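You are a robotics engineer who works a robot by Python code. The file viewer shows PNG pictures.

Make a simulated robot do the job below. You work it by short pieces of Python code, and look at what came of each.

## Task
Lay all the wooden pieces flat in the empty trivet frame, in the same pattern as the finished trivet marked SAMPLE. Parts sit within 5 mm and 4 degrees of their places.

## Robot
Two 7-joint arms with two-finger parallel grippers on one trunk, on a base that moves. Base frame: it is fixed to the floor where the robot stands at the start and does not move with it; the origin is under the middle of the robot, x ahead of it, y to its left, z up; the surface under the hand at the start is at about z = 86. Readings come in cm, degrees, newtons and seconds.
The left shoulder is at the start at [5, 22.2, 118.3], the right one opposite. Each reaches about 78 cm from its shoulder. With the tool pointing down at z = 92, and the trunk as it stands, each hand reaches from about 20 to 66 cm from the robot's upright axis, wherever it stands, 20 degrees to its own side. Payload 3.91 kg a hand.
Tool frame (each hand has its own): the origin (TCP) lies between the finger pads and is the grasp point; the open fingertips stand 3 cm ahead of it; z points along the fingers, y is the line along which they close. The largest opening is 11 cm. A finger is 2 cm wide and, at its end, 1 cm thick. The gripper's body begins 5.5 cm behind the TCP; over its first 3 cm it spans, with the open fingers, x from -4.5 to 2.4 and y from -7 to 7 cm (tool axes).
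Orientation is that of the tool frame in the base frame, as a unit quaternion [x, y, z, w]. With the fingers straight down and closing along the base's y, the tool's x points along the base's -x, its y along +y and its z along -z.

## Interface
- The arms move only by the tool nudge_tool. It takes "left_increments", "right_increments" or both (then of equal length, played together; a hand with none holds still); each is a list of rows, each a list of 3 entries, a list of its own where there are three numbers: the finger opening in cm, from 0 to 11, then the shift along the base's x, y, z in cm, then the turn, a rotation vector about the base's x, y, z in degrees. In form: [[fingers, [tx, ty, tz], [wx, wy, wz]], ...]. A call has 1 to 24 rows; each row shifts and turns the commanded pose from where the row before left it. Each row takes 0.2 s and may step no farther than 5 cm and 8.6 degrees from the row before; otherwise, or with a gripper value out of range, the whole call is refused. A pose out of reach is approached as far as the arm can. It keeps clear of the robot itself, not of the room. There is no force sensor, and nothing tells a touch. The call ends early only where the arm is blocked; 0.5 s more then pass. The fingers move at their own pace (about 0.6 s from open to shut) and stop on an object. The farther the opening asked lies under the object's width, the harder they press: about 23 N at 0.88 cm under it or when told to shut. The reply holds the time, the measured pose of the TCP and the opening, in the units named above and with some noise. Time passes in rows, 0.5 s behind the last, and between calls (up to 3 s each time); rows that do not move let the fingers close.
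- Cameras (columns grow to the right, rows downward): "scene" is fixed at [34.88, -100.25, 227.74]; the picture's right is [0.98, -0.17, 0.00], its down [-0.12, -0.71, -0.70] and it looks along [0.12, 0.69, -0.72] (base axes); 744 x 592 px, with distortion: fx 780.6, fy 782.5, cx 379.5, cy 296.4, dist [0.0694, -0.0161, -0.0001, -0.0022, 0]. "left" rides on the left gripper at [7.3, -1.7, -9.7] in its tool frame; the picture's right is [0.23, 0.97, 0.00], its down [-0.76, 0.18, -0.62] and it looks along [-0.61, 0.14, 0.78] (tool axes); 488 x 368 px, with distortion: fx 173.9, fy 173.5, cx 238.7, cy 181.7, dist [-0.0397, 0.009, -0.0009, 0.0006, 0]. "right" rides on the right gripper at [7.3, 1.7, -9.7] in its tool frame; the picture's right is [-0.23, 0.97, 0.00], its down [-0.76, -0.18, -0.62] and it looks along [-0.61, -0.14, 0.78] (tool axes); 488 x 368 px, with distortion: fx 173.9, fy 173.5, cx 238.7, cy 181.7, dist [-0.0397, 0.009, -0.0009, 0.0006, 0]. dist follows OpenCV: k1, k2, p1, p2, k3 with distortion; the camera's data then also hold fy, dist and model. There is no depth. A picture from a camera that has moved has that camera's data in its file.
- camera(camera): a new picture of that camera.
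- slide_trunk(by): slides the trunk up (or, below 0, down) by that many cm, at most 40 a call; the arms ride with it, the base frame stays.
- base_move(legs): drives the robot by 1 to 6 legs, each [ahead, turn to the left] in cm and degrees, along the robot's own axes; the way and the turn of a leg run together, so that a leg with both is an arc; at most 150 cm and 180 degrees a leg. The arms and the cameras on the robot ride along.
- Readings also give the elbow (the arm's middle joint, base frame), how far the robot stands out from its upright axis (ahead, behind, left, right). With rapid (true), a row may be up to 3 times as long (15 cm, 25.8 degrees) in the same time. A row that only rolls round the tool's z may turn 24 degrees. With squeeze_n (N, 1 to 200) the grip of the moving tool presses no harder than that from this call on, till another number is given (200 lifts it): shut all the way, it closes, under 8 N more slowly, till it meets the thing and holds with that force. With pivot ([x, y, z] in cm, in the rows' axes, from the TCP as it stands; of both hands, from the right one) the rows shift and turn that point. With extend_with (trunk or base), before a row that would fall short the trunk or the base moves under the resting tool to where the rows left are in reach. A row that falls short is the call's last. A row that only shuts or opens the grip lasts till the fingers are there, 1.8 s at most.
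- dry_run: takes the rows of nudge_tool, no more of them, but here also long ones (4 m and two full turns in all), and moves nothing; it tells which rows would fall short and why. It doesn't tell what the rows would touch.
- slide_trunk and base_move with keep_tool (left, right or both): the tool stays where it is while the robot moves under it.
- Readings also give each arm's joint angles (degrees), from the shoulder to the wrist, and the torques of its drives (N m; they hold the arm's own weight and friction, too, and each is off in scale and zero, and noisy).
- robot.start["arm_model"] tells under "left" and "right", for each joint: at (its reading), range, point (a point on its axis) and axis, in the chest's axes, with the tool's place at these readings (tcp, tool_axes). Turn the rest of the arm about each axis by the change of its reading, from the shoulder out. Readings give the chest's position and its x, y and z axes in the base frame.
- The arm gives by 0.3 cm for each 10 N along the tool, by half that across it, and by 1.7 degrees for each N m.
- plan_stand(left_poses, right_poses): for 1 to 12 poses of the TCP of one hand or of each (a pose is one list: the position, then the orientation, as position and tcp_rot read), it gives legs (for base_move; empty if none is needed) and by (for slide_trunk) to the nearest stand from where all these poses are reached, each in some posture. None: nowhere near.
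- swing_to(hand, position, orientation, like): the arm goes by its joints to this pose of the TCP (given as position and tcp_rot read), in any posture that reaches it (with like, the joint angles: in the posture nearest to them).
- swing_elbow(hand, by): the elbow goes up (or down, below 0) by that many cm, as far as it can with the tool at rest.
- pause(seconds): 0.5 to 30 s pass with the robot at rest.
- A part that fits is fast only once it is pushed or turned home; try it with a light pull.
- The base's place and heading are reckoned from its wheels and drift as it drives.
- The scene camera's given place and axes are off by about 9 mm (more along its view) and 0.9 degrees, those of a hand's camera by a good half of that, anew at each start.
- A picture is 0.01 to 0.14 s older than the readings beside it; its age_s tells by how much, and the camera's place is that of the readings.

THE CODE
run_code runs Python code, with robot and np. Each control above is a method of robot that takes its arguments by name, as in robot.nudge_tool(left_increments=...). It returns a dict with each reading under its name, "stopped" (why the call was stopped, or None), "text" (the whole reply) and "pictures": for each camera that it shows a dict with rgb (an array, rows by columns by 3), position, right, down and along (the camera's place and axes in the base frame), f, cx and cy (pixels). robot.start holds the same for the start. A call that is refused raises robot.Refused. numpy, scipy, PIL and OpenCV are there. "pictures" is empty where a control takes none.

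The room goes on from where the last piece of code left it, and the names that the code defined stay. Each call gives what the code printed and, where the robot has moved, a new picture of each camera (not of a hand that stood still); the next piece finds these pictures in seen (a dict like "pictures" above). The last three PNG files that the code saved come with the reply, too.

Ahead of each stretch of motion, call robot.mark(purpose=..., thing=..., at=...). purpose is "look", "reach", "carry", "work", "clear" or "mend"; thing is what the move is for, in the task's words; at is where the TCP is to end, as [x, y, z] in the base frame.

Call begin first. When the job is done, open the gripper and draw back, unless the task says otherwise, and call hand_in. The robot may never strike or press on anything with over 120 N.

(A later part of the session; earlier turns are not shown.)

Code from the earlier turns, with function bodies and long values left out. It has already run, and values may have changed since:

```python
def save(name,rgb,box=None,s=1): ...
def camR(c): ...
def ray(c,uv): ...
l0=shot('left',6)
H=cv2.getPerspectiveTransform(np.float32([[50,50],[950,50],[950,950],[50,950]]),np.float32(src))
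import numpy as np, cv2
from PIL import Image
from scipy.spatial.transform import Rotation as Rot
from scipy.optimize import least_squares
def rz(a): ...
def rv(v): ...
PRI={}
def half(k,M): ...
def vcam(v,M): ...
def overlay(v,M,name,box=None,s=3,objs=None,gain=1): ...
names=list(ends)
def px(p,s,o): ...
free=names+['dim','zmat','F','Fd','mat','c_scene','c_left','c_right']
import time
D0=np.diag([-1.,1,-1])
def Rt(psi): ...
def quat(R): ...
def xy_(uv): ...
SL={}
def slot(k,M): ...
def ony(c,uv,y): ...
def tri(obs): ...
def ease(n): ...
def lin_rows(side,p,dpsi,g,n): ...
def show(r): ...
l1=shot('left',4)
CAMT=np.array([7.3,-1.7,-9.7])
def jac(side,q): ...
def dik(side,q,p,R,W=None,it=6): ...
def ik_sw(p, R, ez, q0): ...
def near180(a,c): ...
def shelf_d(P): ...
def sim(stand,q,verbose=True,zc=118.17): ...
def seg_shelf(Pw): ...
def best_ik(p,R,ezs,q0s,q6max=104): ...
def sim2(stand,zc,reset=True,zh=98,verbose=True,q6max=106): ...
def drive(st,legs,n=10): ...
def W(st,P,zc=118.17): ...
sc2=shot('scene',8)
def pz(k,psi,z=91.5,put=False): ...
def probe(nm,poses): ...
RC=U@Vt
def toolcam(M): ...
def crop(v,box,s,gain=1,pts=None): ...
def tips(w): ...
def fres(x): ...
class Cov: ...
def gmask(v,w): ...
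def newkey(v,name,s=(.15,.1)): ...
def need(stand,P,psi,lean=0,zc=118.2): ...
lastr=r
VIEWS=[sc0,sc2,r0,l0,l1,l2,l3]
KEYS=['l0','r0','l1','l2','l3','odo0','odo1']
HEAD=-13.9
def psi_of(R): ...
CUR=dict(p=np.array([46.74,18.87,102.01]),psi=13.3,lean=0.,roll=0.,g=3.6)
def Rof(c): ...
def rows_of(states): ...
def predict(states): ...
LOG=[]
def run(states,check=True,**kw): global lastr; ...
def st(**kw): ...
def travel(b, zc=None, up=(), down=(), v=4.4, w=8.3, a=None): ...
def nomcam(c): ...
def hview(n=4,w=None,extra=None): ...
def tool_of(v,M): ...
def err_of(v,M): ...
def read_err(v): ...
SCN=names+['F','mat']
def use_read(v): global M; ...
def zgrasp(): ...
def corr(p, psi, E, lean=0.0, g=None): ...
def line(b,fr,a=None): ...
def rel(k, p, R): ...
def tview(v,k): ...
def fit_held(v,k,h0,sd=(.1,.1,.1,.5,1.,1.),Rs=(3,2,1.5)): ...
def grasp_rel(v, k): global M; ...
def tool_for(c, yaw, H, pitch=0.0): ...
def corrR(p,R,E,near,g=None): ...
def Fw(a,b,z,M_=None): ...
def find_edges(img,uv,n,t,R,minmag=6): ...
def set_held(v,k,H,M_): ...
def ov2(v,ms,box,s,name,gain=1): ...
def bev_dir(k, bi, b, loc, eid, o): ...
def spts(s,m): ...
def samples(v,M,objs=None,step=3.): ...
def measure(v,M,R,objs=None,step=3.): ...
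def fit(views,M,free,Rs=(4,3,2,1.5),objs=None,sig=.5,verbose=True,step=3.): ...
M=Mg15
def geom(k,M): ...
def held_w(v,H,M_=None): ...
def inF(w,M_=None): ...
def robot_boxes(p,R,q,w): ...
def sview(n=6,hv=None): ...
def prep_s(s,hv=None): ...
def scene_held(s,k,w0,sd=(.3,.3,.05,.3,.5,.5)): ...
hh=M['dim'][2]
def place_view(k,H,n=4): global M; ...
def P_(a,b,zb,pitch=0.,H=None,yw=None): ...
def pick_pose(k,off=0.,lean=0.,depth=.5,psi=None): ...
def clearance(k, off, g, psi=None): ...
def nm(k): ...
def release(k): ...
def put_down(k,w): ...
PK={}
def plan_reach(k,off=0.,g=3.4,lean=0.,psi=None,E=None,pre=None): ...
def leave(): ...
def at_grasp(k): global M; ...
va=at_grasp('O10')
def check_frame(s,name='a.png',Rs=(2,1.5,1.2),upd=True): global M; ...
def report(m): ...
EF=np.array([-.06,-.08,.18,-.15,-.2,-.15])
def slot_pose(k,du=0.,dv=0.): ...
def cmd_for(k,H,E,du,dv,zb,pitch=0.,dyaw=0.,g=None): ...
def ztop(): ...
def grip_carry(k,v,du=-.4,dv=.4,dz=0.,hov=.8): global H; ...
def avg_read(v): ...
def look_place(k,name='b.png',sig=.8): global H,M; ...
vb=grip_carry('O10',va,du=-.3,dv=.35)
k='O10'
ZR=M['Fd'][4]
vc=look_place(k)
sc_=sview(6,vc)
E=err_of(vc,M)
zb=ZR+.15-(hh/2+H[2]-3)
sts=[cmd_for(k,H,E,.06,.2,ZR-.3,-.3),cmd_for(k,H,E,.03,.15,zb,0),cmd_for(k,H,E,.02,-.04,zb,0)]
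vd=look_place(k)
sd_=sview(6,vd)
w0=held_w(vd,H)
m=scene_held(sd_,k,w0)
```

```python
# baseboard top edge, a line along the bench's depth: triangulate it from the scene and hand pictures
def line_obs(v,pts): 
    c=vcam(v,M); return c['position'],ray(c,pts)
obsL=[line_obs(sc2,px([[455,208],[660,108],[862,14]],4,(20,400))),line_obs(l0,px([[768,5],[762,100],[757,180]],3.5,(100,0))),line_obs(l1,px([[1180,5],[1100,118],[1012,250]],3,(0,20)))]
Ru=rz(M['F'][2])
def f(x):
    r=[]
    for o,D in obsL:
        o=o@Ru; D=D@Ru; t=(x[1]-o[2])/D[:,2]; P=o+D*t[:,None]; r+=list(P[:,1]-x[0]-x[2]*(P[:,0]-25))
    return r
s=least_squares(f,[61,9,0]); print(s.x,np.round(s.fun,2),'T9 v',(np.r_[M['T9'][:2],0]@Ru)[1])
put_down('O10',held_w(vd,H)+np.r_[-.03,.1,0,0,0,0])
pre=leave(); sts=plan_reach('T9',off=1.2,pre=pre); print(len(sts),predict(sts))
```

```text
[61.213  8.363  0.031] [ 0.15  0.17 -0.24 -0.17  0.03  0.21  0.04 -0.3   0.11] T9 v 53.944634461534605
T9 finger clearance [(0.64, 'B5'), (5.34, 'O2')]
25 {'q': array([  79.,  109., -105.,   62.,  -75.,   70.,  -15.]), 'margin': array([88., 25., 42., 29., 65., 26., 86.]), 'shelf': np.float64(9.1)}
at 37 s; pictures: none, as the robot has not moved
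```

```python
def go_next(prev,k,**kw):
    pre=leave(); sts=plan_reach(k,pre=pre,**kw); pr=predict(sts); print(len(sts),pr)
    assert pr['shelf']>7.8 and pr['margin'].min()>0 and len(sts)<=25
    robot.mark(purpose='clear',thing=nm(prev),at=[float(x) for x in pre[-1]['p']])
    run(sts[:1],check=False)
    robot.mark(purpose='reach',thing=nm(k),at=[float(x) for x in pick_pose(k,PK[k]['off'],PK[k]['lean'],psi=PK[k]['psi'])[0]])
    run(sts[1:],check=False)
    v=at_grasp(k); s=sview(6,v); check_frame(s); return v
EM=np.array([-.12,-.22,.2,-.2,0,-.15])
va=go_next('O10','T9',off=1.2)
```

```text
T9 finger clearance [(0.64, 'B5'), (5.34, 'O2')]
25 {'q': array([  79.,  109., -104.,   63.,  -75.,   70.,  -15.]), 'margin': array([88., 25., 43., 29., 65., 26., 86.]), 'shelf': np.float64(9.1)}
stop None | t 37.9 | p [63.19, -5.41, 91.4] w 2.97 | elbow uvz [47.4 -0.4] 113.27 | q [80.5, 2.1, -86.6, 41.7, -99.0, 85.0, 74.8] | chest z 118.08
   read-cmd [-0.02 -0.07 -0.04 -0.01 -0.01  0.  ]
stop None | t 43.0 | p [36.27, 71.89, 90.88] w 3.35 | elbow uvz [33.7 45.2] 119.22 | q [80.4, 109.3, -105.3, 62.6, -75.7, 69.8, -15.1] | chest z 118.46
   read-cmd [-0.09  0.06  0.07  0.27 -0.03  0.07]
true-cmd [ 0.127 -0.254  0.097  0.049 -0.166 -0.007] med 0.29 | to grasp (tool axes) [-0.219 -0.118 -0.024] [-0.175 -0.242  0.143]
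frame moved [ 0.032 -0.     0.104]
  T11@F du 0.09 dv 0.10 yaw 0.5;  O10@F du 0.14 dv 0.12 yaw -0.1;
at 43 s; pictures: scene, left, a.png
```

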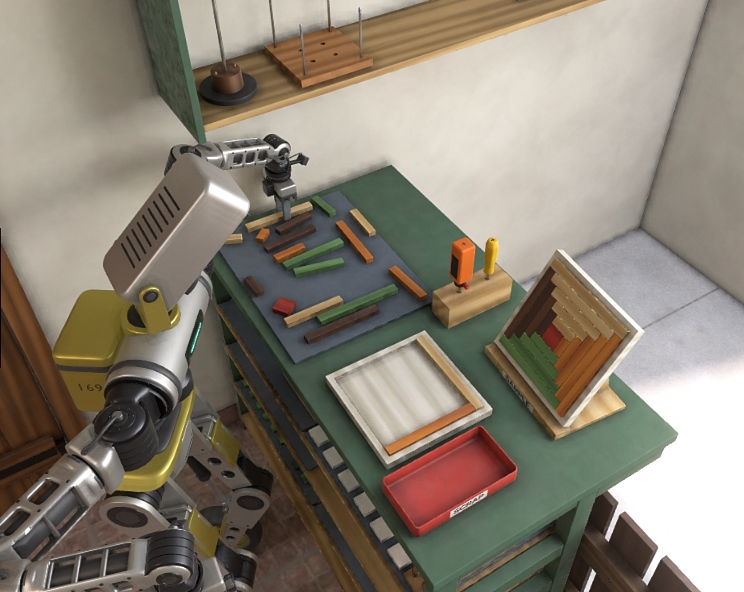

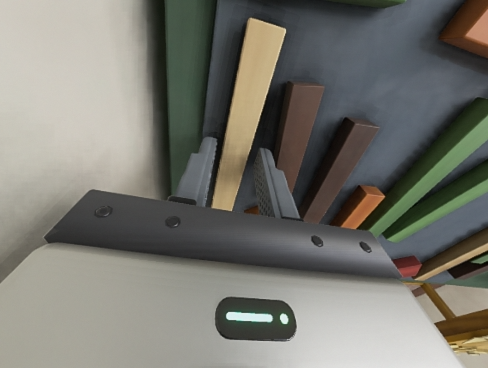

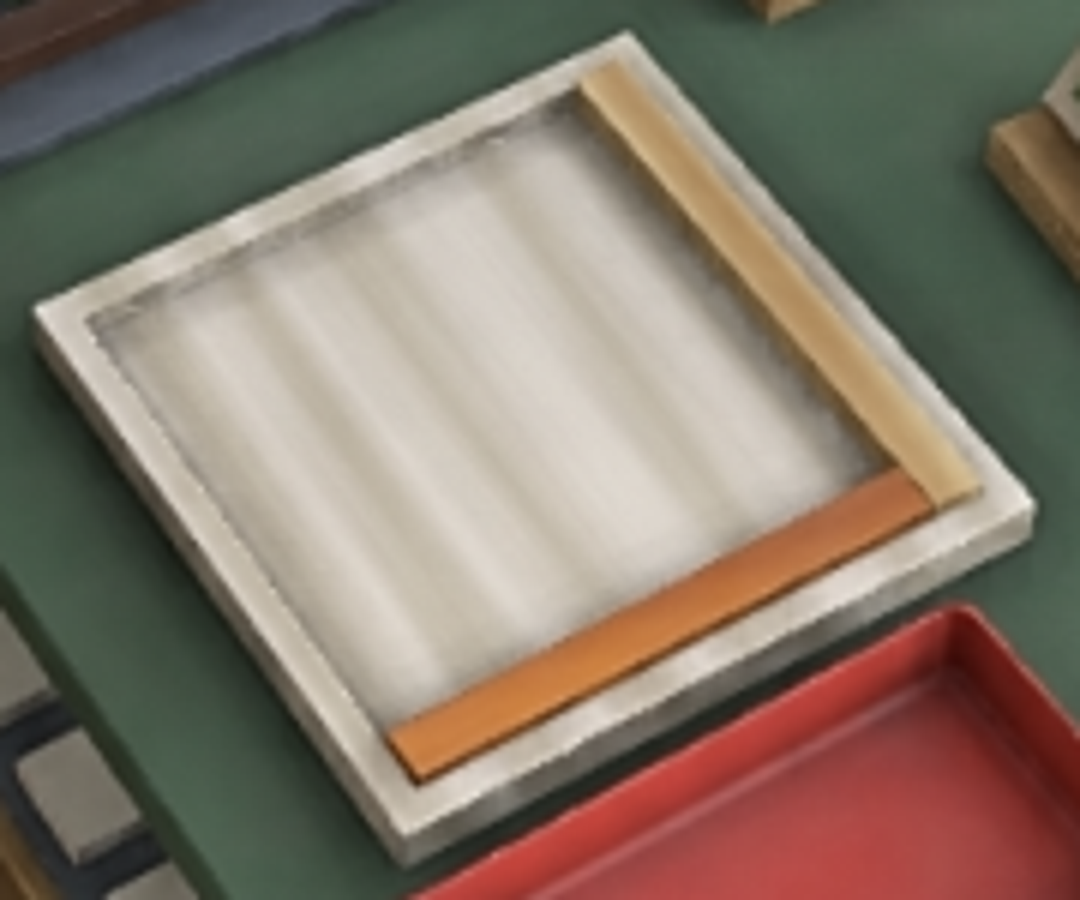

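```python
F0=Mg15['F'].copy()
def refit(v):
    global M,F0
    v=dict(v); v['objs']=[o for o in v['objs'] if o in names or o=='mat']; VIEWS.append(v); KEYS.append(v['key'])
    m=dict(M); m['F']=F0.copy(); m=fit(VIEWS,m,free+KEYS+['bev'],Rs=(2,1.5),verbose=False)
    d=m['F']-F0; F0=m['F'].copy(); m['F']=M['F']+d
    for k in m:
        if k.endswith('@F'): m[k]=M[k]+d
    M=m; print('refit',round(fit.med,3),M['dim'],M['bev'],M['zmat'],M['Fd'],'c_left',M['c_left'],'F',d,'view',M[v['key']])
t=time.time(); avg_read(va); M=fit([va],M,[va['key']],Rs=(5,3,2),verbose=False); refit(va); print(time.time()-t,err_of(va,M))
overlay(va,M,'a.png',(60,0,488,280),3)
print(grasp_rel(va,'T9'))
```

```text
refit 0.143 [2.2   0.063 1.552] [0.048 0.128] [86.868] [24.28  27.087 86.25  87.352 88.42 ] c_left [-0.009  0.286  0.225  0.187  0.337 -0.002] F [-0.001 -0.015  0.066] view [ 0.023  0.166  0.145  0.071 -0.025 -0.016]
6.117798089981079 [-0.004 -0.089  0.14   0.139 -0.158  0.046]
[-1.419 -0.074  3.311 -0.28  -0.257 -0.052]
at 43 s; pictures: a.png
```

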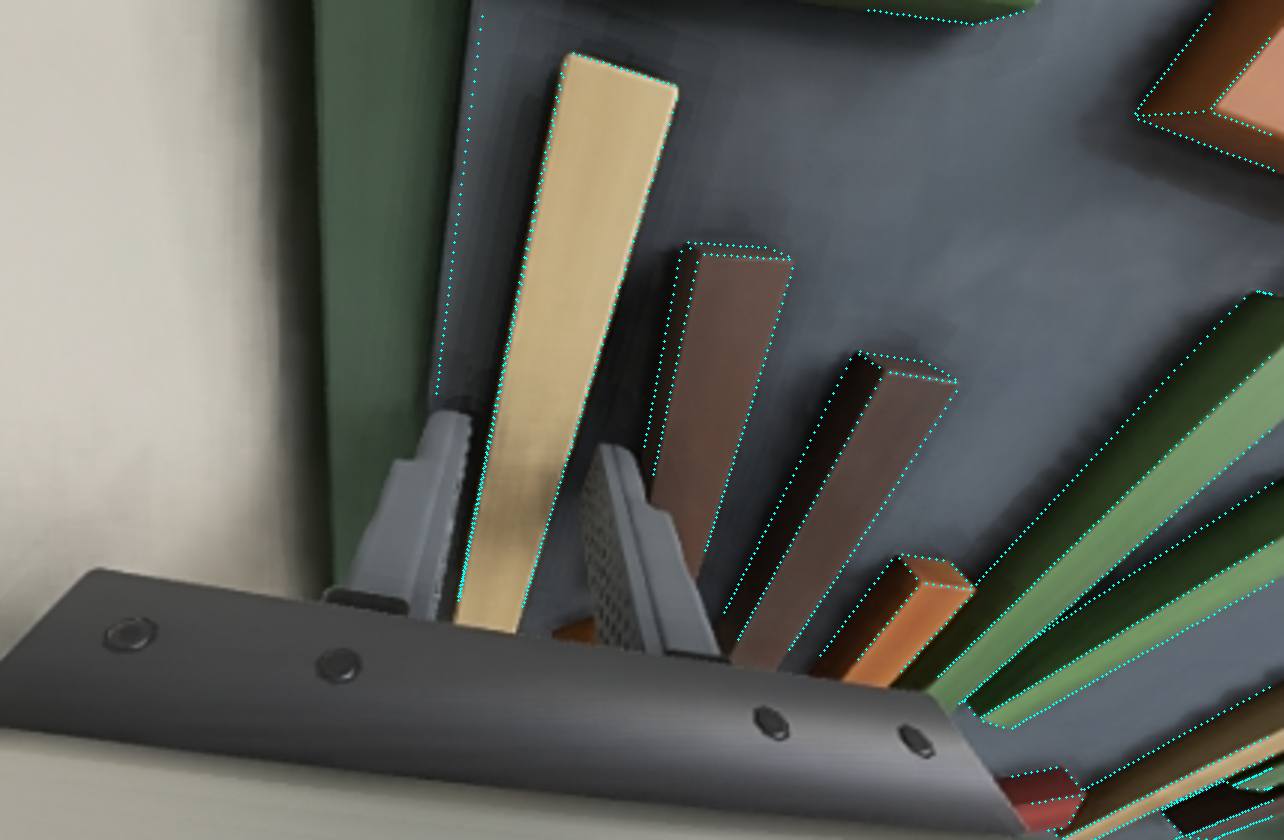

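```python
def look_place(k,name='b.png',sig=.8):
    global M,H
    v=hview(); avg_read(v); e0=err_of(v,M)
    H[1]=-.02
    Hn=fit_held(v,k,H,sd=(.15,.012,.04,.3,.4,1.)); print('held',Hn,'change',Hn-H); H=Hn
    set_held(v,k,H,M); M=fit([v],M,[v['key']],Rs=(3,2,1.5),verbose=False,sig=sig); set_held(v,k,H,M)
    w=inF(held_w(v,H)); a,b,y=slot_pose(k)
    print('read-cmd',e0,'\nseen-cmd',err_of(v,M),'med',round(fit.med,2),fit.n)
    print('piece: du %.2f dv %.2f bottom over floor %.2f roll %.1f pitch %.1f yaw %.2f | tips over strips %.2f'%(w[0]-a,w[1]-b,w[2]-M['dim'][2]/2-M['Fd'][3],w[3],w[4],(w[5]+45)%90-45,(tool_of(v,M)[0]+3*tool_of(v,M)[1][:,2])[2]-ztop()))
    im=overlay(v,M,name,(0,0,488,240),3); t=tview(v,k); m=dict(M); m[k+'@H']=H
    for sm in samples(t,m,step=3.):
        for p in (sm['uv']+.5)*3-.5: cv2.circle(im,(int(round(p[0])),int(round(p[1]))),1,(255,0,255),-1)
    Image.fromarray(im).save(name); return v
EF=np.array([-.2,-.12,.18,-.1,-.2,-.12]); k='T9'
vb=grip_carry(k,va,du=-.4,dv=.4,dz=.04)
```

```text
in tool before closing [-1.419 -0.074  3.312 -0.28  -0.256 -0.048]
21 {'q': array([ 82.,  22., -87.,  55., -96.,  86., -21.]), 'margin': array([ 87.,  34.,  41.,  38.,  68.,  27., 151.]), 'shelf': np.float64(9.1)}
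stop None | t 43.7 | p [36.37, 71.71, 90.84] w 2.06 | elbow uvz [33.6 45. ] 119.16 | q [80.3, 109.4, -105.3, 63.1, -75.7, 69.6, -14.8] | chest z 118.46
   read-cmd [ 0.01 -0.12  0.07  0.27 -0.03  0.07]
pred {'q': array([ 82.,  22., -87.,  55., -96.,  86., -21.]), 'margin': array([ 87.,  34.,  43.,  38.,  68.,  27., 151.]), 'shelf': np.float64(9.1)}
stop None | t 48.4 | p [66.53, 6.26, 93.47] w 2.06 | elbow uvz [52.   8.3] 114.25 | q [82.1, 21.3, -85.7, 55.1, -96.7, 86.6, -20.8] | chest z 118.08
   read-cmd [ 0.09 -0.34 -0.11 -0.02 -0.14  0.13]
held [-1.335 -0.029  3.294 -0.059 -0.229  0.241] change [ 0.084 -0.009  0.02  -0.059  0.027  0.091]
read-cmd [ 0.061 -0.292 -0.041 -0.112 -0.161  0.092] 
seen-cmd [ 0.082 -0.217 -0.004 -0.168 -0.143  0.111] med 0.36 566
piece: du -0.17 dv 0.12 bottom over floor 2.15 roll 0.1 pitch 0.1 yaw 0.14 | tips over strips 1.67
at 48 s; pictures: scene, left, b.png
```

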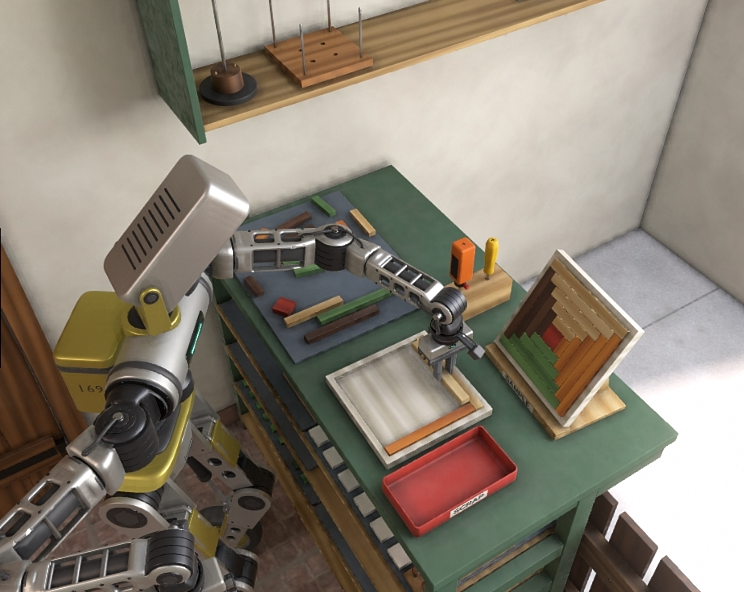

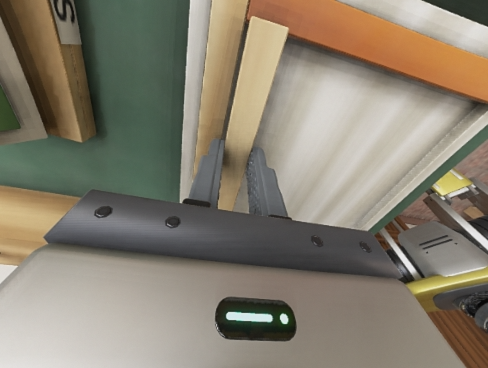

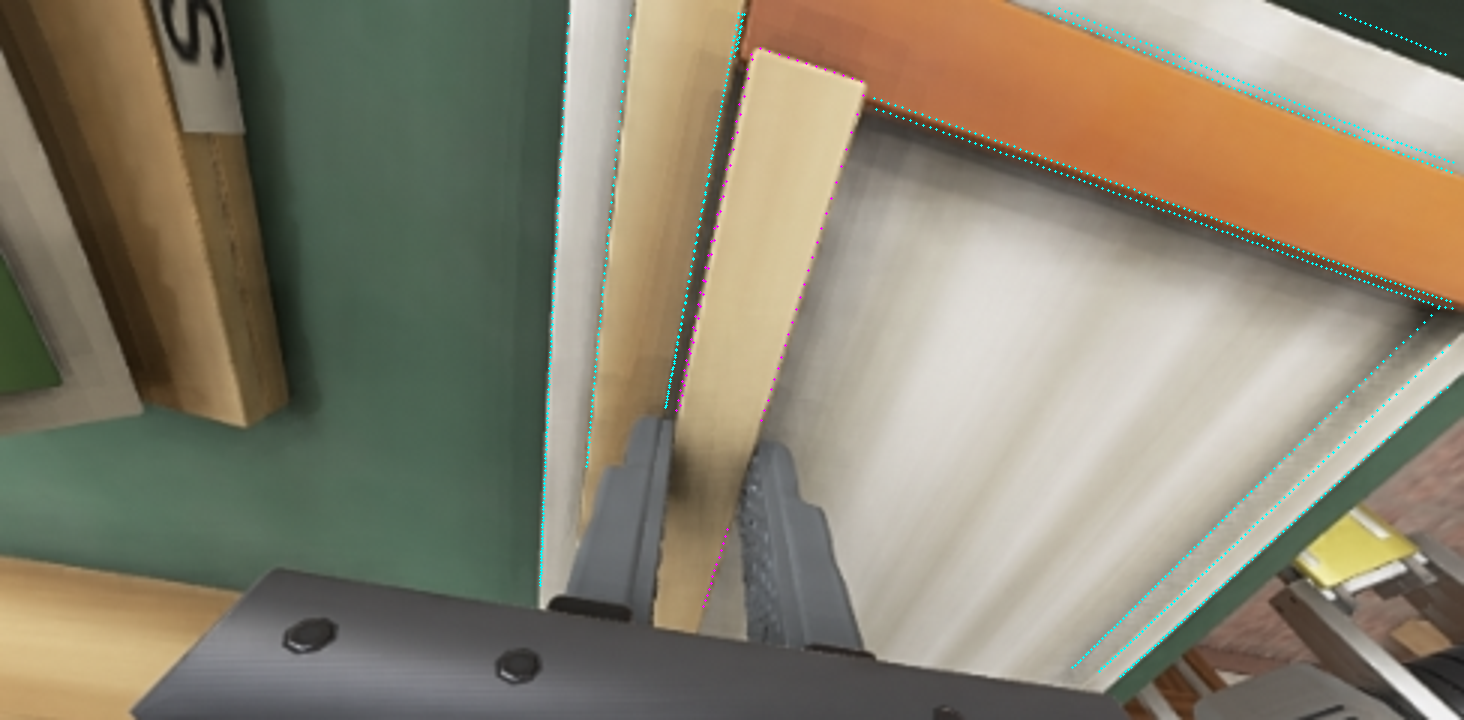

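```python
sb=sview(6,vb); sb['extra']+=vb['extra']
def joint(vs,extra=(),Rs=(3,2,1.5),sd=(.1,.1,.5),sig=.7):
    ks=[k for k in SCN if k.endswith('@F')]
    for k in ks: PRI[k]=(M[k].copy(),np.array(sd))
    PRI['F']=(M['F'].copy(),np.array([.05,.05,.15]))
    m=fit(vs,M,['F']+ks+[v['key'] for v in vs if v.get('key')]+list(extra),Rs=Rs,objs=['F']+ks,verbose=False,sig=sig,step=2.); PRI.pop('F'); return m
PRI['Fd']=(M['Fd'].copy(),np.array([.02,.02,.05,.3,.05]))
M[vb['key']]=np.zeros(6)
m=joint([vb,sb],['Fd'],Rs=(4,3,2,1.5)); print(fit.med,m['Fd'],m['F']-M['F'],err_of(vb,m)); report(m); print(inF(held_w(vb,H,m),m)-np.r_[8.8,0,0,0,0,90])
overlay(vb,m,'b.png',(170,0,488,150),4.5); overlay(sb,m,'a.png',(370,370,510,475),8)
```

```text
0.1567217011947396 [24.257 27.091 86.238 87.379 88.381] [-0.012  0.052 -0.057] [ 0.073 -0.346  0.042 -0.192 -0.418  0.176]
  T11@F du 0.03 dv 0.02 yaw 0.3;  O10@F du 0.15 dv -0.04 yaw 0.2;
[-0.22  -0.048 90.319 -0.111  0.193  0.262]
at 48 s; pictures: b.png, a.png
```

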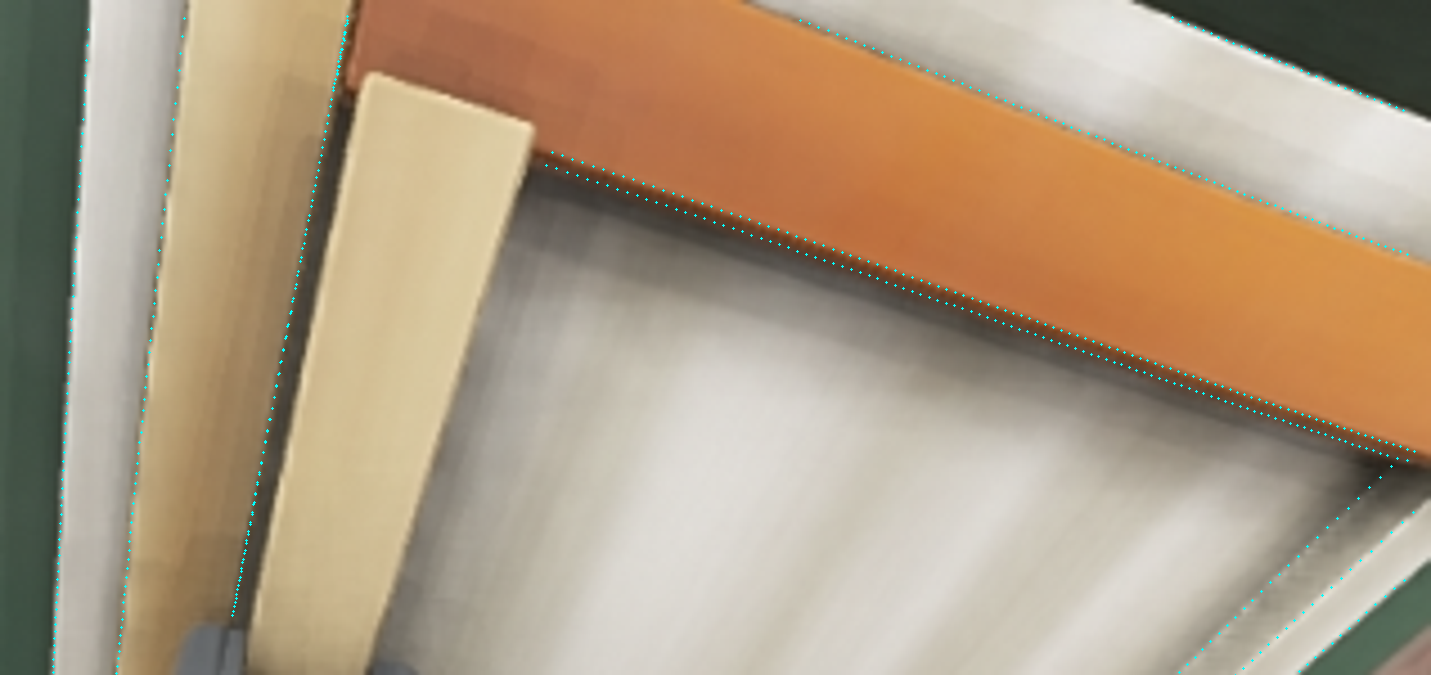

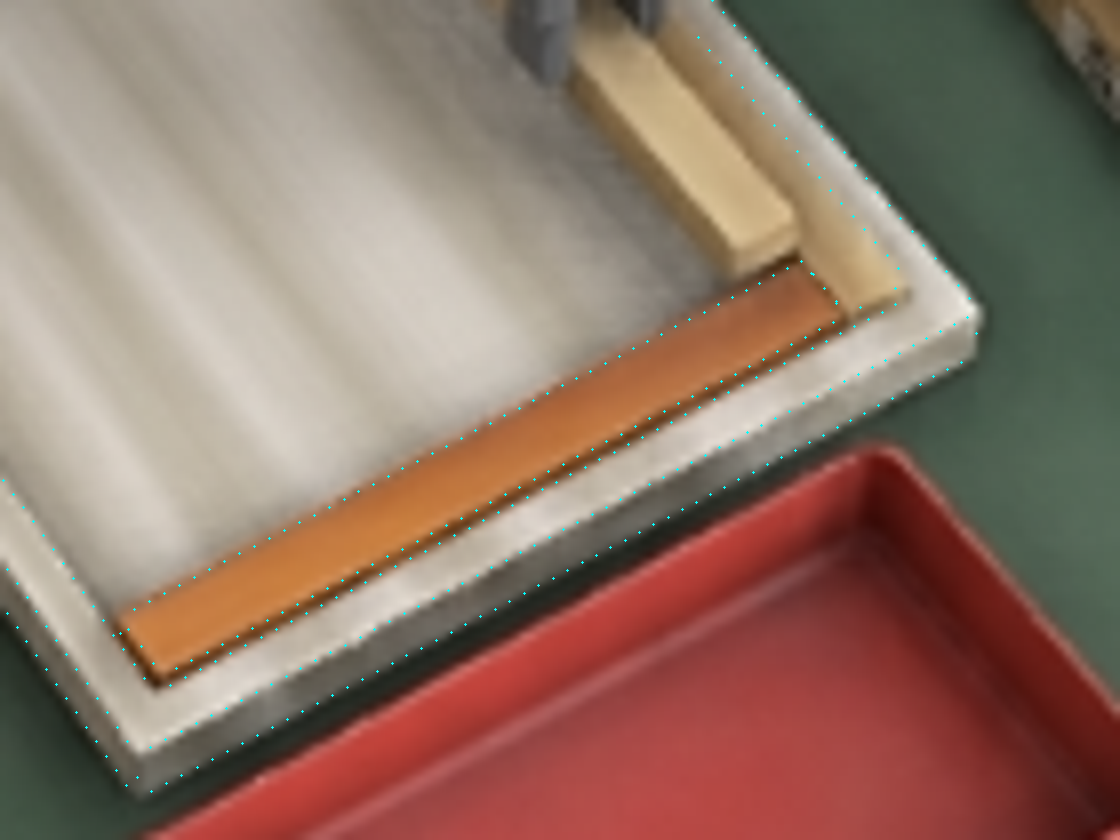

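```python
M=m
def look_place(k,name='b.png',extra=()):
    global M,H
    v=hview(); avg_read(v); e0=err_of(v,M); H[1]=-.02
    Hn=fit_held(v,k,H,sd=(.15,.012,.04,.3,.4,1.)); print('held',Hn,'change',Hn-H); H=Hn
    set_held(v,k,H,M); s=sview(4,v); s['extra']+=v['extra']; Fo=M['F'].copy()
    M=fit([v],M,[v['key']],Rs=(4,3),verbose=False,sig=1.); M=joint([v,s],extra); set_held(v,k,H,M); v['scene']=s
    w=inF(held_w(v,H)); a,b,y=slot_pose(k); p,R=tool_of(v,M)
    print('read-cmd',e0,'\nseen-cmd',err_of(v,M),'med',round(fit.med,2),fit.n,'frame',M['F']-Fo); report(M)
    v['dev']=np.array([w[0]-a,w[1]-b,(w[5]+45)%90-45])
    print('PIECE: du %.2f dv %.2f bottom over floor %.2f roll %.1f pitch %.1f yaw %.2f | tips over strips %.2f'%(w[0]-a,w[1]-b,w[2]-M['dim'][2]/2-M['Fd'][3],w[3],w[4],v['dev'][2],(p+3*R[:,2])[2]-abs(R[2,0])-ztop()))
    im=overlay(v,M,name,(60,0,488,230),3); t=tview(v,k); m=dict(M); m[k+'@H']=H
    for sm in samples(t,m,step=3.):
        for p in (sm['uv']+.5-(60,0))*3-.5: cv2.circle(im,(int(round(p[0])),int(round(p[1]))),1,(255,0,255),-1)
    Image.fromarray(im).save(name); return v
def zrel(H,gap=.14):
    # height of the piece's bottom when the lowest fingertip corner is gap above the laid strips
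    Rp=rv(H[3:])@D0; tips=np.array([[x,0,3] for x in(-1,1)]); d=((tips-H[:3])@Rp)[:,2].min()+M['dim'][2]/2
    return ztop()+gap-d
def lower(k,v,bu,bv,ou=-.38,ov=.38,gap=.14):
    E=err_of(v,M); zb=zrel(H,gap); print('drop',round(zb-M['Fd'][3],2))
    sts=[cmd_for(k,H,E,ou,ov,ztop()+.15),cmd_for(k,H,E,ou,ov,zb+.3),cmd_for(k,H,E,ou*.7+bu*.3,ov*.7+bv*.3,zb),cmd_for(k,H,E,bu,bv,zb)]
    run(sts); return look_place(k)
vc=lower(k,vb,.08,-.08)
```

```text
drop 0.62
pred {'q': array([ 81.,  21., -86.,  53., -97.,  85., -23.]), 'margin': array([ 88.,  44.,  61.,  51.,  67.,  28., 149.]), 'shelf': np.float64(27.5)}
stop None | t 49.5 | p [66.54, 6.41, 91.99] w 2.06 | elbow uvz [51.6  8. ] 113.61 | q [80.8, 20.7, -86.1, 53.3, -96.9, 85.5, -22.4] | chest z 118.08
   read-cmd [-0.19 -0.25 -0.04 -0.15  0.1  -0.09]
held [-1.336 -0.026  3.307 -0.103 -0.19   0.346] change [-0.001 -0.006  0.013 -0.044  0.039  0.105]
read-cmd [-0.178 -0.25  -0.045 -0.18   0.09  -0.082] 
seen-cmd [-0.247 -0.169  0.15  -0.172 -0.172 -0.107] med 0.16 1308 frame [ 0.016 -0.021  0.041]
  T11@F du 0.05 dv 0.00 yaw 0.1;  O10@F du 0.13 dv 0.05 yaw 0.0;
PIECE: du -0.17 dv 0.23 bottom over floor 0.72 roll 0.3 pitch -0.1 yaw -0.43 | tips over strips 0.25
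at 50 s; pictures: scene, left, b.png
```

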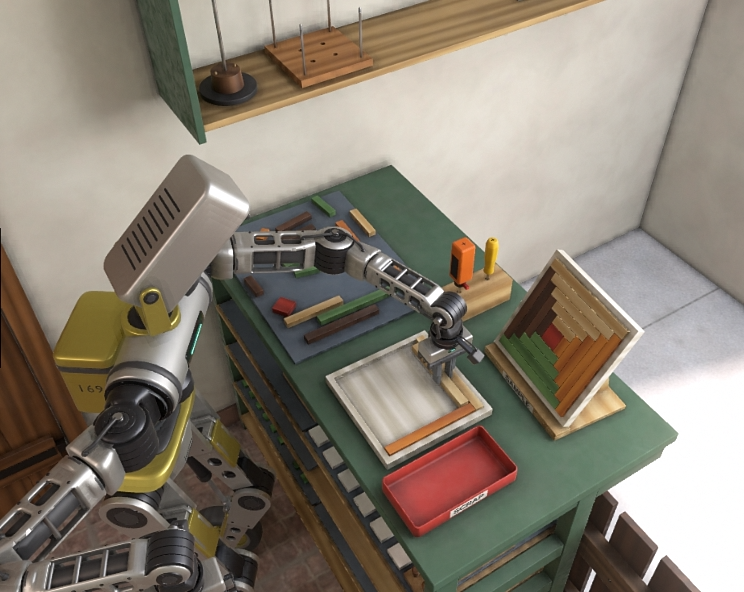

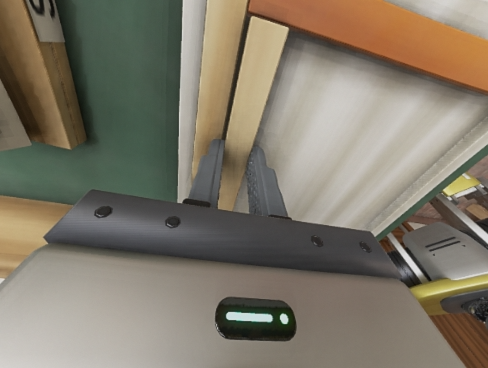

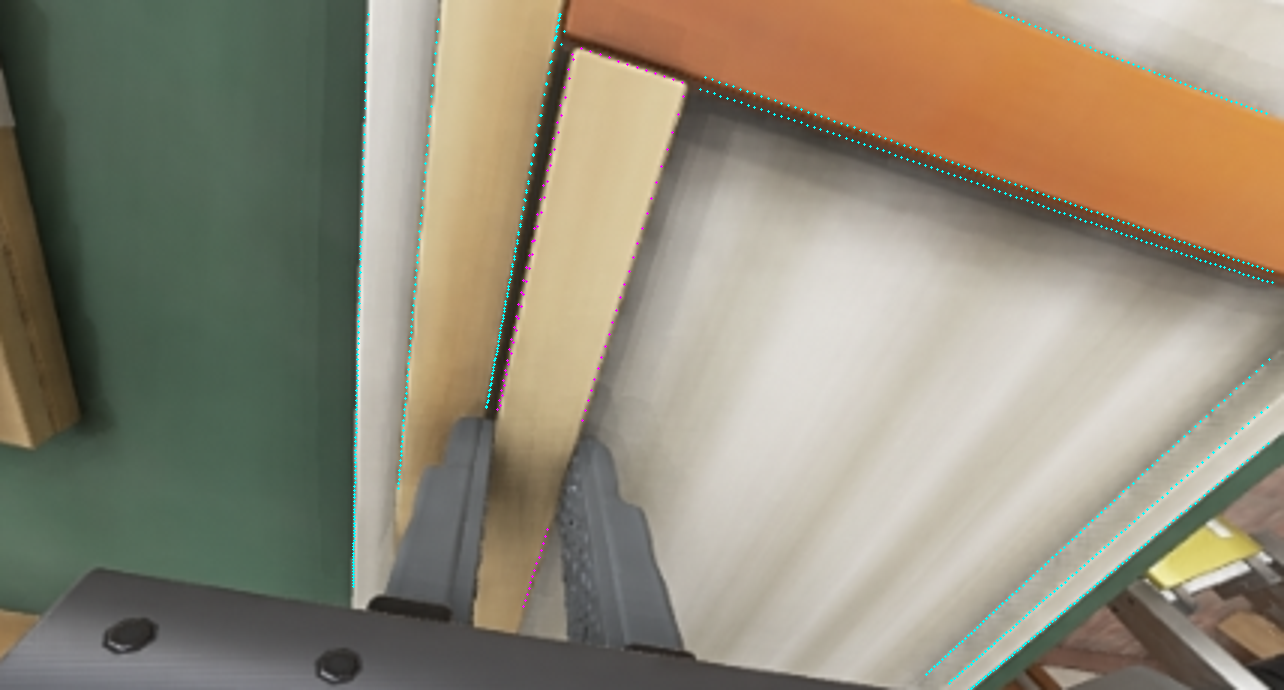

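```python
def nudge_in(k,v,bu,bv,gap=.14):
    E=err_of(v,M); run([cmd_for(k,H,E,bu,bv,zrel(H,gap))],check=False); return look_place(k)
vd=nudge_in(k,vc,.08,-.08)
for i in range(1,len(LOG)):
    c,r,e=LOG[i]; q=np.array(r['left_joint angles']); J=jac('left',q)[2]; Rb=rz(HEAD)
    dq=np.degrees(np.linalg.pinv(J)@np.r_[e[:3]@Rb,np.radians(e[3:])@Rb])
    print(i,e.round(2),'dq',dq.round(2),'moved',(q-LOG[i-1][1]['left_joint angles']).round(1))
```

```text
stop None | t 50.0 | p [66.93, 6.44, 92.06] w 2.06 | elbow uvz [51.8  7.4] 113.7 | q [80.8, 20.1, -86.2, 52.2, -97.2, 85.1, -22.6] | chest z 118.04
   read-cmd [-0.14 -0.03  0.14 -0.19 -0.04 -0.1 ]
held [-1.338 -0.022  3.311 -0.129 -0.141  0.469] change [-0.002 -0.002  0.005 -0.026  0.048  0.123]
read-cmd [-0.229 -0.078  0.206 -0.202 -0.039 -0.165] 
seen-cmd [-0.302 -0.059  0.228 -0.266 -0.193 -0.172] med 0.15 1189 frame [-0.003 -0.005 -0.016]
  T11@F du 0.03 dv -0.00 yaw 0.1;  O10@F du 0.15 dv 0.04 yaw -0.0;
PIECE: du 0.07 dv 0.04 bottom over floor 0.68 roll 0.0 pitch 0.1 yaw -0.17 | tips over strips 0.22
1 [-0.18 -0.07  0.29  0.05  0.04 -0.2 ] dq [ 0.21  0.38  0.23  0.64 -0.01  0.5   0.06] moved [-5.4 -2.1 -4.  -2.8 -2.  -9.7  0. ]
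2 [-0.14 -0.15  0.34  0.05  0.04 -0.2 ] dq [ 0.28  0.3   0.29  0.69 -0.03  0.64  0.19] moved [-0.2 -0.1 -0.2 -0.1 -0.1 -0.3  0. ]
3 [ 0.08  0.09  0.12 -0.21 -0.05 -0.1 ] dq [ 0.07  0.17  0.12 -0.01  0.1  -0.03 -0.29] moved [ 12.  -69.4   1.1 -49.2  -2.8  13.2 110.9]
4 [-0.08 -0.23  0.08 -0.06 -0.55 -0.4 ] dq [ 0.07  0.27 -0.07  1.14 -0.31 -0.35  0.52] moved [-1.5 -2.2 -1.5 -3.  -1.1 -0.5 -1. ]
5 [-0.12 -0.17  0.35 -0.47 -0.02 -0.26] dq [0.22 0.4  0.25 0.93 0.23 0.13 0.21] moved [-1.1  1.2  1.   0.4  0.6 -2.4 -0.6]
6 [-0.03  0.07 -0.01  0.07 -0.25 -0.26] dq [-0.01  0.35 -0.09  0.68 -0.19 -0.17  0.1 ] moved [-0.1 -0.3 -0.2 -0.6 -0.3 -0.1 -0.3]
7 [-0.05 -0.04  0.18 -0.4  -0.01 -0.3 ] dq [ 0.03  0.3   0.33 -0.01  0.73  0.26 -0.85] moved [ -5.7 113.2 -15.9  78.7   0.5 -19.6 -34.9]
8 [-0.05 -0.04  0.19 -0.33  0.09 -0.3 ] dq [-0.01  0.24  0.39  0.01  0.69  0.36 -0.75] moved [ 0.  -0.1  0.1  0.   0.   0.1 -0.1]
9 [-0.37 -0.11  0.02 -0.12 -0.3  -0.15] dq [-0.07  0.65 -0.08  1.98 -0.22 -0.14  1.19] moved [   7.2 -128.6   16.9  -77.6   -2.9   22.6  141.5]
10 [-0.28 -0.08  0.19  0.06 -0.22 -0.13] dq [ 0.13  0.57 -0.07  1.74 -0.13  0.17  1.05] moved [-1.  -1.8  0.1 -5.6  0.6 -1.  -3.9]
11 [-0.13 -0.07  0.06 -0.01 -0.01  0.  ] dq [ 0.03  0.15 -0.    0.58 -0.01  0.08  0.42] moved [-0.7 -0.8 -0.6 -0.9 -0.9 -1.2  0.1]
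12 [-0.02 -0.07 -0.04 -0.01 -0.01  0.  ] dq [-0.04 -0.13 -0.02 -0.12 -0.02 -0.06  0.01] moved [ 0.  -0.2  0.  -0.5  0.   0.  -0.3]
13 [-0.09  0.06  0.07  0.27 -0.03  0.07] dq [-0.12  0.26  0.21  0.32 -0.32 -0.12  0.23] moved [ -0.1 107.2 -18.7  20.9  23.3 -15.2 -89.9]
14 [ 0.01 -0.12  0.07  0.27 -0.03  0.07] dq [-0.21  0.33  0.38  0.84 -0.51 -0.16  0.7 ] moved [-0.1  0.1  0.   0.5  0.  -0.2  0.3]
15 [ 0.09 -0.34 -0.11 -0.02 -0.14  0.13] dq [-0.06 -0.71 -0.05 -0.81 -0.13 -0.24  0.04] moved [  1.8 -88.1  19.6  -8.  -21.   17.   -6. ]
16 [-0.19 -0.25 -0.04 -0.15  0.1  -0.09] dq [-0.09 -0.07  0.04  0.39  0.07 -0.03  0.35] moved [-1.3 -0.6 -0.4 -1.8 -0.2 -1.1 -1.6]
17 [-0.14 -0.03  0.14 -0.19 -0.04 -0.1 ] dq [0.05 0.42 0.09 0.9  0.06 0.03 0.36] moved [ 0.  -0.6 -0.1 -1.1 -0.3 -0.4 -0.2]
at 50 s; pictures: scene, b.png
```

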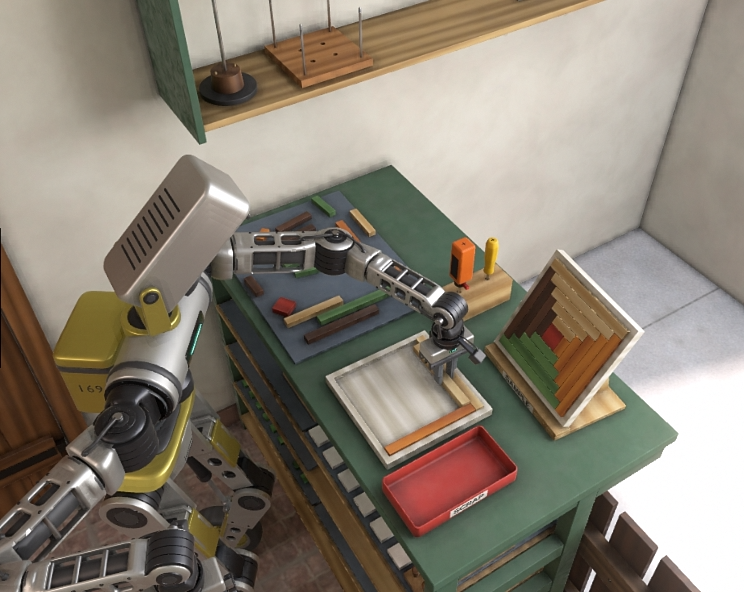

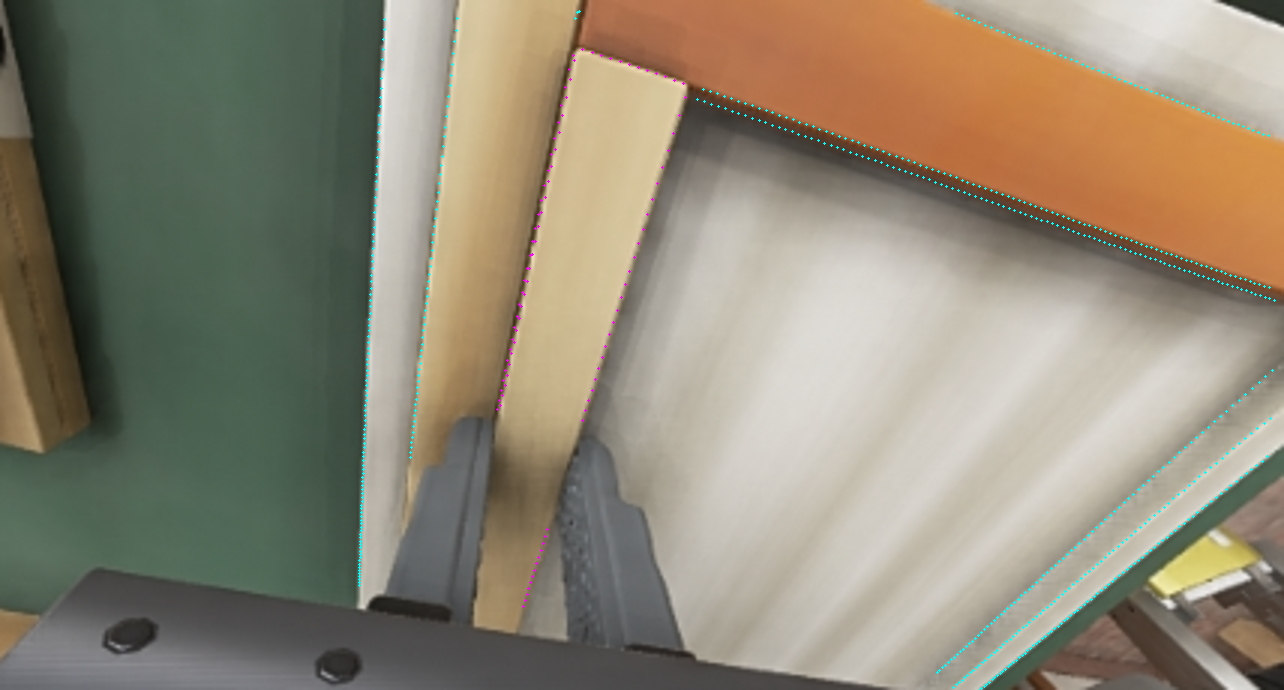

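```python
put_down(k,held_w(vd,H))
def at_grasp(k):
    global M
    v=hview(); avg_read(v); e0=err_of(v,M)
    M=fit([v],M,[v['key']],Rs=(5,3,2,1.5),verbose=False,objs=[o for o in SCN if o in names]); refit(v); p,R=tool_of(v,M)
    pg,Rg,y=pick_pose(k,PK[k]['off'],PK[k]['lean'],psi=PK[k]['psi']); v['todo']=(pg-p)@R
    print('read-cmd',e0,'seen-cmd',err_of(v,M),'\n| to grasp (tool axes)',v['todo'],np.degrees(Rot.from_matrix(R.T@Rg).as_rotvec())); return v
def refit(v):
    # refine the pieces on the mat, the heights and dims stay
    global M
    v=dict(v); v['objs']=[o for o in v['objs'] if o in names]; VIEWS.append(v); KEYS.append(v['key'])
    left=[o for o in SCN if o in names]
    M=fit(VIEWS,M,left+[v['key']],Rs=(2,1.5),verbose=False,objs=names)
def check_frame(s,name='a.png'):
    m=joint([s],Rs=(2,1.5,1.2),sd=(.15,.15,.7)); print('scene: frame moved',m['F']-M['F']); report(m); save(name,s['rgb'],(320,325,500,475),6); return m
EM=np.array([-.08,-.15,.17,-.1,0,-.1])
for off in(0,1,1.5,2): print(off,clearance('O8',off,3.4))
va=go_next('T9','O8',off=1.5)
```

```text
0 [(0.1, 'G8'), (1.97, 'T5')]
1 [(0.46, 'G8'), (1.99, 'T5')]
1.5 [(0.95, 'G8'), (2.11, 'T5')]
2 [(1.45, 'G8'), (2.33, 'T5')]
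O8 finger clearance [(0.95, 'G8'), (2.11, 'T5')]
18 {'q': array([ 73.,  86., -88.,  69., -86.,  75., -74.]), 'margin': array([87., 43., 59., 49., 67., 27., 98.]), 'shelf': np.float64(11.9)}
stop None | t 50.6 | p [66.99, 6.37, 92.02] w 2.97 | elbow uvz [51.8  7.8] 113.49 | q [80.8, 19.9, -86.1, 51.8, -97.2, 85.1, -22.8] | chest z 118.04
   read-cmd [-0.08 -0.1   0.1  -0.19 -0.04 -0.1 ]
stop None | t 54.4 | p [54.7, 56.03, 90.68] w 3.37 | elbow uvz [44.2 38.9] 116.98 | q [69.0, 86.2, -84.7, 69.1, -85.7, 74.9, -73.5] | chest z 118.34
   read-cmd [ 0.14 -0.11 -0.15 -0.1  -0.    0.03]
read-cmd [ 0.078 -0.112 -0.053 -0.093 -0.049  0.103] seen-cmd [-0.017 -0.133 -0.086 -0.117 -0.009  0.109] 
| to grasp (tool axes) [-0.047  0.067 -0.176] [-0.002 -0.018  0.209]
scene: frame moved [-0.001  0.001  0.021]
  T11@F du 0.03 dv 0.02 yaw 0.5;  O10@F du 0.19 dv 0.04 yaw -0.1;  T9@F du -0.02 dv 0.01 yaw -0.1;
at 54 s; pictures: scene, left, a.png
```

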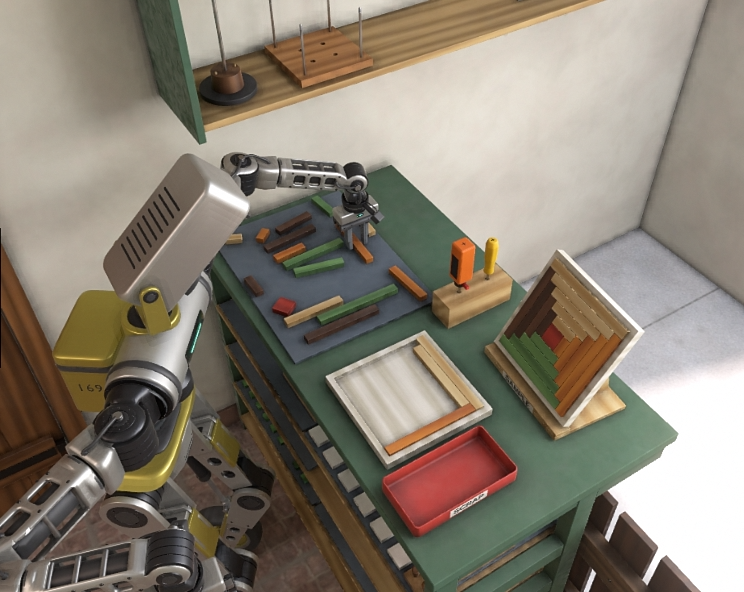

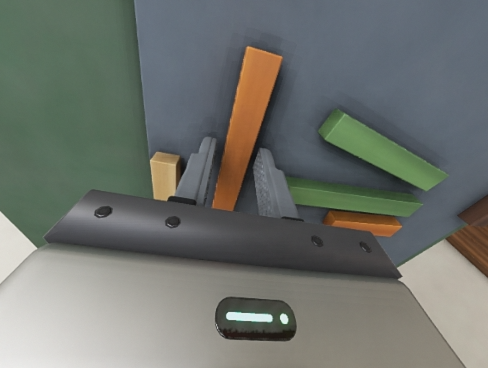

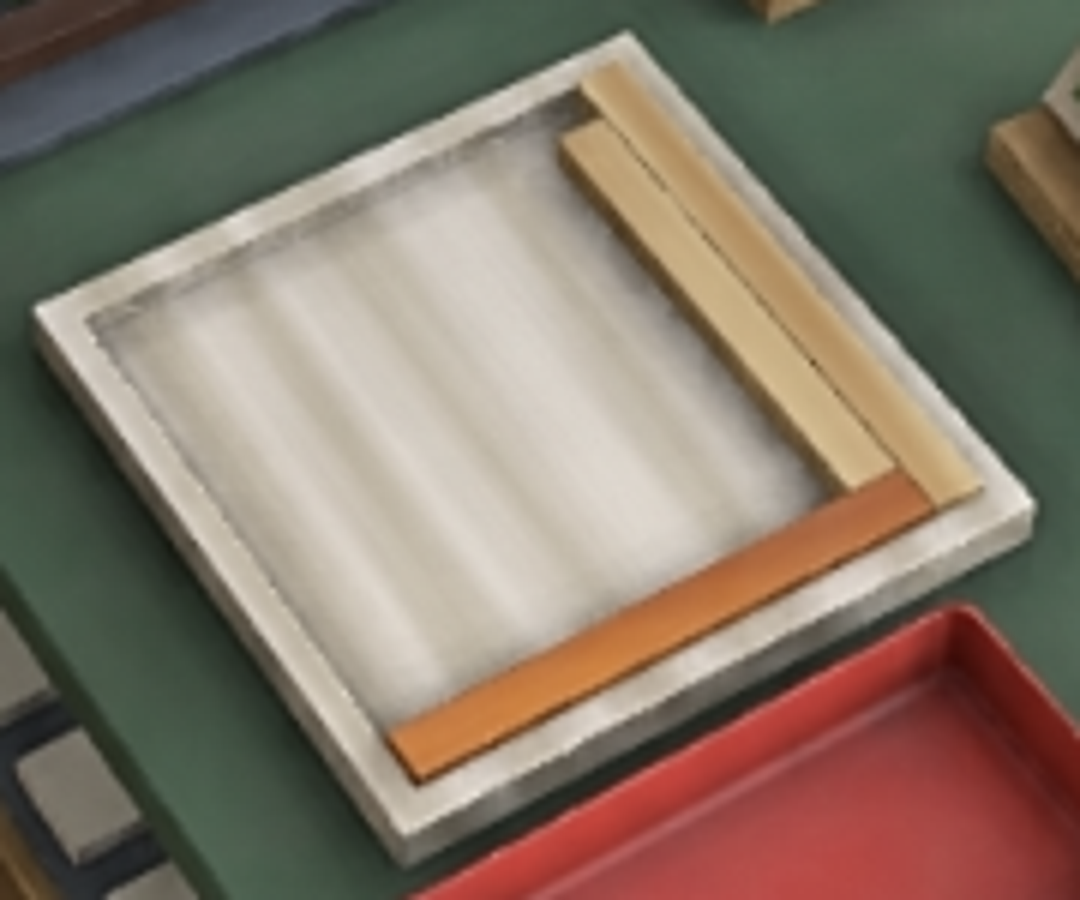

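```python
def grip_carry(k,v,du=-.38,dv=.38,hov=.8):
    global H
    dz=v['todo'][2]; dz=dz if abs(dz)>.07 else 0.
    gw=2*half(k,M)[1]-.95
    a=st(p=CUR['p']-[0,0,dz]); run(([a] if dz else [])+[dict(a,g=gw)],check=False); assert abs(lastr['left_width']-(gw+.88))<.2,'grip'
    v2=hview(); avg_read(v2); M[v2['key']]=np.zeros(6); H=grasp_rel(v2,k); print('in tool',H,'depth',round(3-H[2]+M['dim'][2]/2,2)); H[1]=-.02; H[3]=0
    assert 3-H[2]+M['dim'][2]/2>.33
    tg=cmd_for(k,H,EF,du,dv,ztop()+hov,g=gw); sts=travel(tg,zc=95.,up=(.6,1.6),down=(.6,))
    SCN.remove(k)
    robot.mark(purpose='carry',thing=nm(k),at=[float(x) for x in cmd_for(k,H,np.zeros(6),0,0,M['Fd'][3]+.5)['p']])
    run(sts); return look_place(k)
ES=np.array([-.27,-.14,.17,-.12,-.18,-.13]); EF=np.array([-.12,-.18,.12,-.1,-.2,-.05])
def lower(k,v,bu,bv,ou=-.36,ov=.36,gap=.14):
    E=err_of(v,M); E2=.75*ES+.25*E; E1=(E+E2)/2; zb=zrel(H,gap); print('drop',round(zb-M['Fd'][3],2))
    sts=[cmd_for(k,H,E1,ou,ov,ztop()+.1),cmd_for(k,H,E1,ou,ov,zb+.25),cmd_for(k,H,E2,ou*.5+bu*.5,ov*.5+bv*.5,zb),cmd_for(k,H,E2,bu,bv,zb)]
    run(sts); return look_place(k)
k='O8'
vb=grip_carry(k,va)
assert np.abs(vb['dev'][:2]-[-.38,.38]).max()<.5 and fit.med<.3
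vc=lower(k,vb,.13,-.08)
```

```text
stop None | t 55.1 | p [54.68, 55.96, 91.01] w 2.08 | elbow uvz [44. 39.] 116.9 | q [69.2, 86.3, -84.4, 69.4, -85.9, 75.3, -73.4] | chest z 118.34
   read-cmd [ 0.12 -0.18  0.   -0.01 -0.07  0.03]
in tool [-1.55   0.01   3.286  0.02   0.028  0.282] depth 0.49
pred {'q': array([  80.,   10.,  -82.,   57., -102.,   90.,   81.]), 'margin': array([90., 33., 63., 48., 62., 23., 90.]), 'shelf': np.float64(11.6)}
stop None | t 59.2 | p [61.27, -3.17, 93.78] w 2.08 | elbow uvz [49.8  3.3] 113.69 | q [80.6, 10.6, -84.1, 57.2, -99.9, 88.5, 81.6] | chest z 118.52
   read-cmd [-0.    0.08  0.11 -0.11 -0.11 -0.2 ]
held [-1.542 -0.005  3.252  0.083  0.295  0.411] change [ 0.008  0.015 -0.035  0.083  0.266  0.129]
read-cmd [-0.063 -0.006  0.08  -0.104 -0.151 -0.165] 
seen-cmd [-0.011 -0.06   0.1   -0.231 -0.355 -0.01 ] med 0.14 1150 frame [-0.009  0.003 -0.004]
  T11@F du 0.07 dv -0.04 yaw 0.2;  O10@F du 0.19 dv -0.05 yaw -0.0;  T9@F du 0.05 dv -0.05 yaw -0.1;
PIECE: du -0.21 dv 0.42 bottom over floor 2.36 roll 0.1 pitch 0.4 yaw -0.08 | tips over strips 1.84
drop 0.68
pred {'q': array([  79.,    8.,  -85.,   52., -100.,   87.,   79.]), 'margin': array([90., 31., 62., 50., 64., 27., 91.]), 'shelf': np.float64(30.1)}
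stop None | t 60.2 | p [61.82, -3.58, 91.99] w 2.08 | elbow uvz [48.8  1.7] 112.96 | q [79.3, 7.9, -84.6, 51.5, -100.2, 87.1, 78.8] | chest z 118.43
   read-cmd [-0.17 -0.06  0.07  0.36  0.29 -0.27]
held [-1.55  -0.001  3.208  0.187  0.438  0.242] change [-0.007  0.019 -0.044  0.104  0.144 -0.169]
read-cmd [-0.222 -0.101  0.123  0.375  0.272 -0.292] 
seen-cmd [-0.183 -0.149  0.099  0.324  0.156 -0.271] med 0.12 1026 frame [-0.007 -0.     0.027]
  T11@F du 0.09 dv -0.07 yaw 0.2;  O10@F du 0.21 dv -0.05 yaw -0.1;  T9@F du 0.06 dv -0.09 yaw 0.2;
PIECE: du 0.13 dv -0.08 bottom over floor 0.67 roll -0.7 pitch -0.0 yaw -0.03 | tips over strips 0.08
at 60 s; pictures: scene, left, b.png
```

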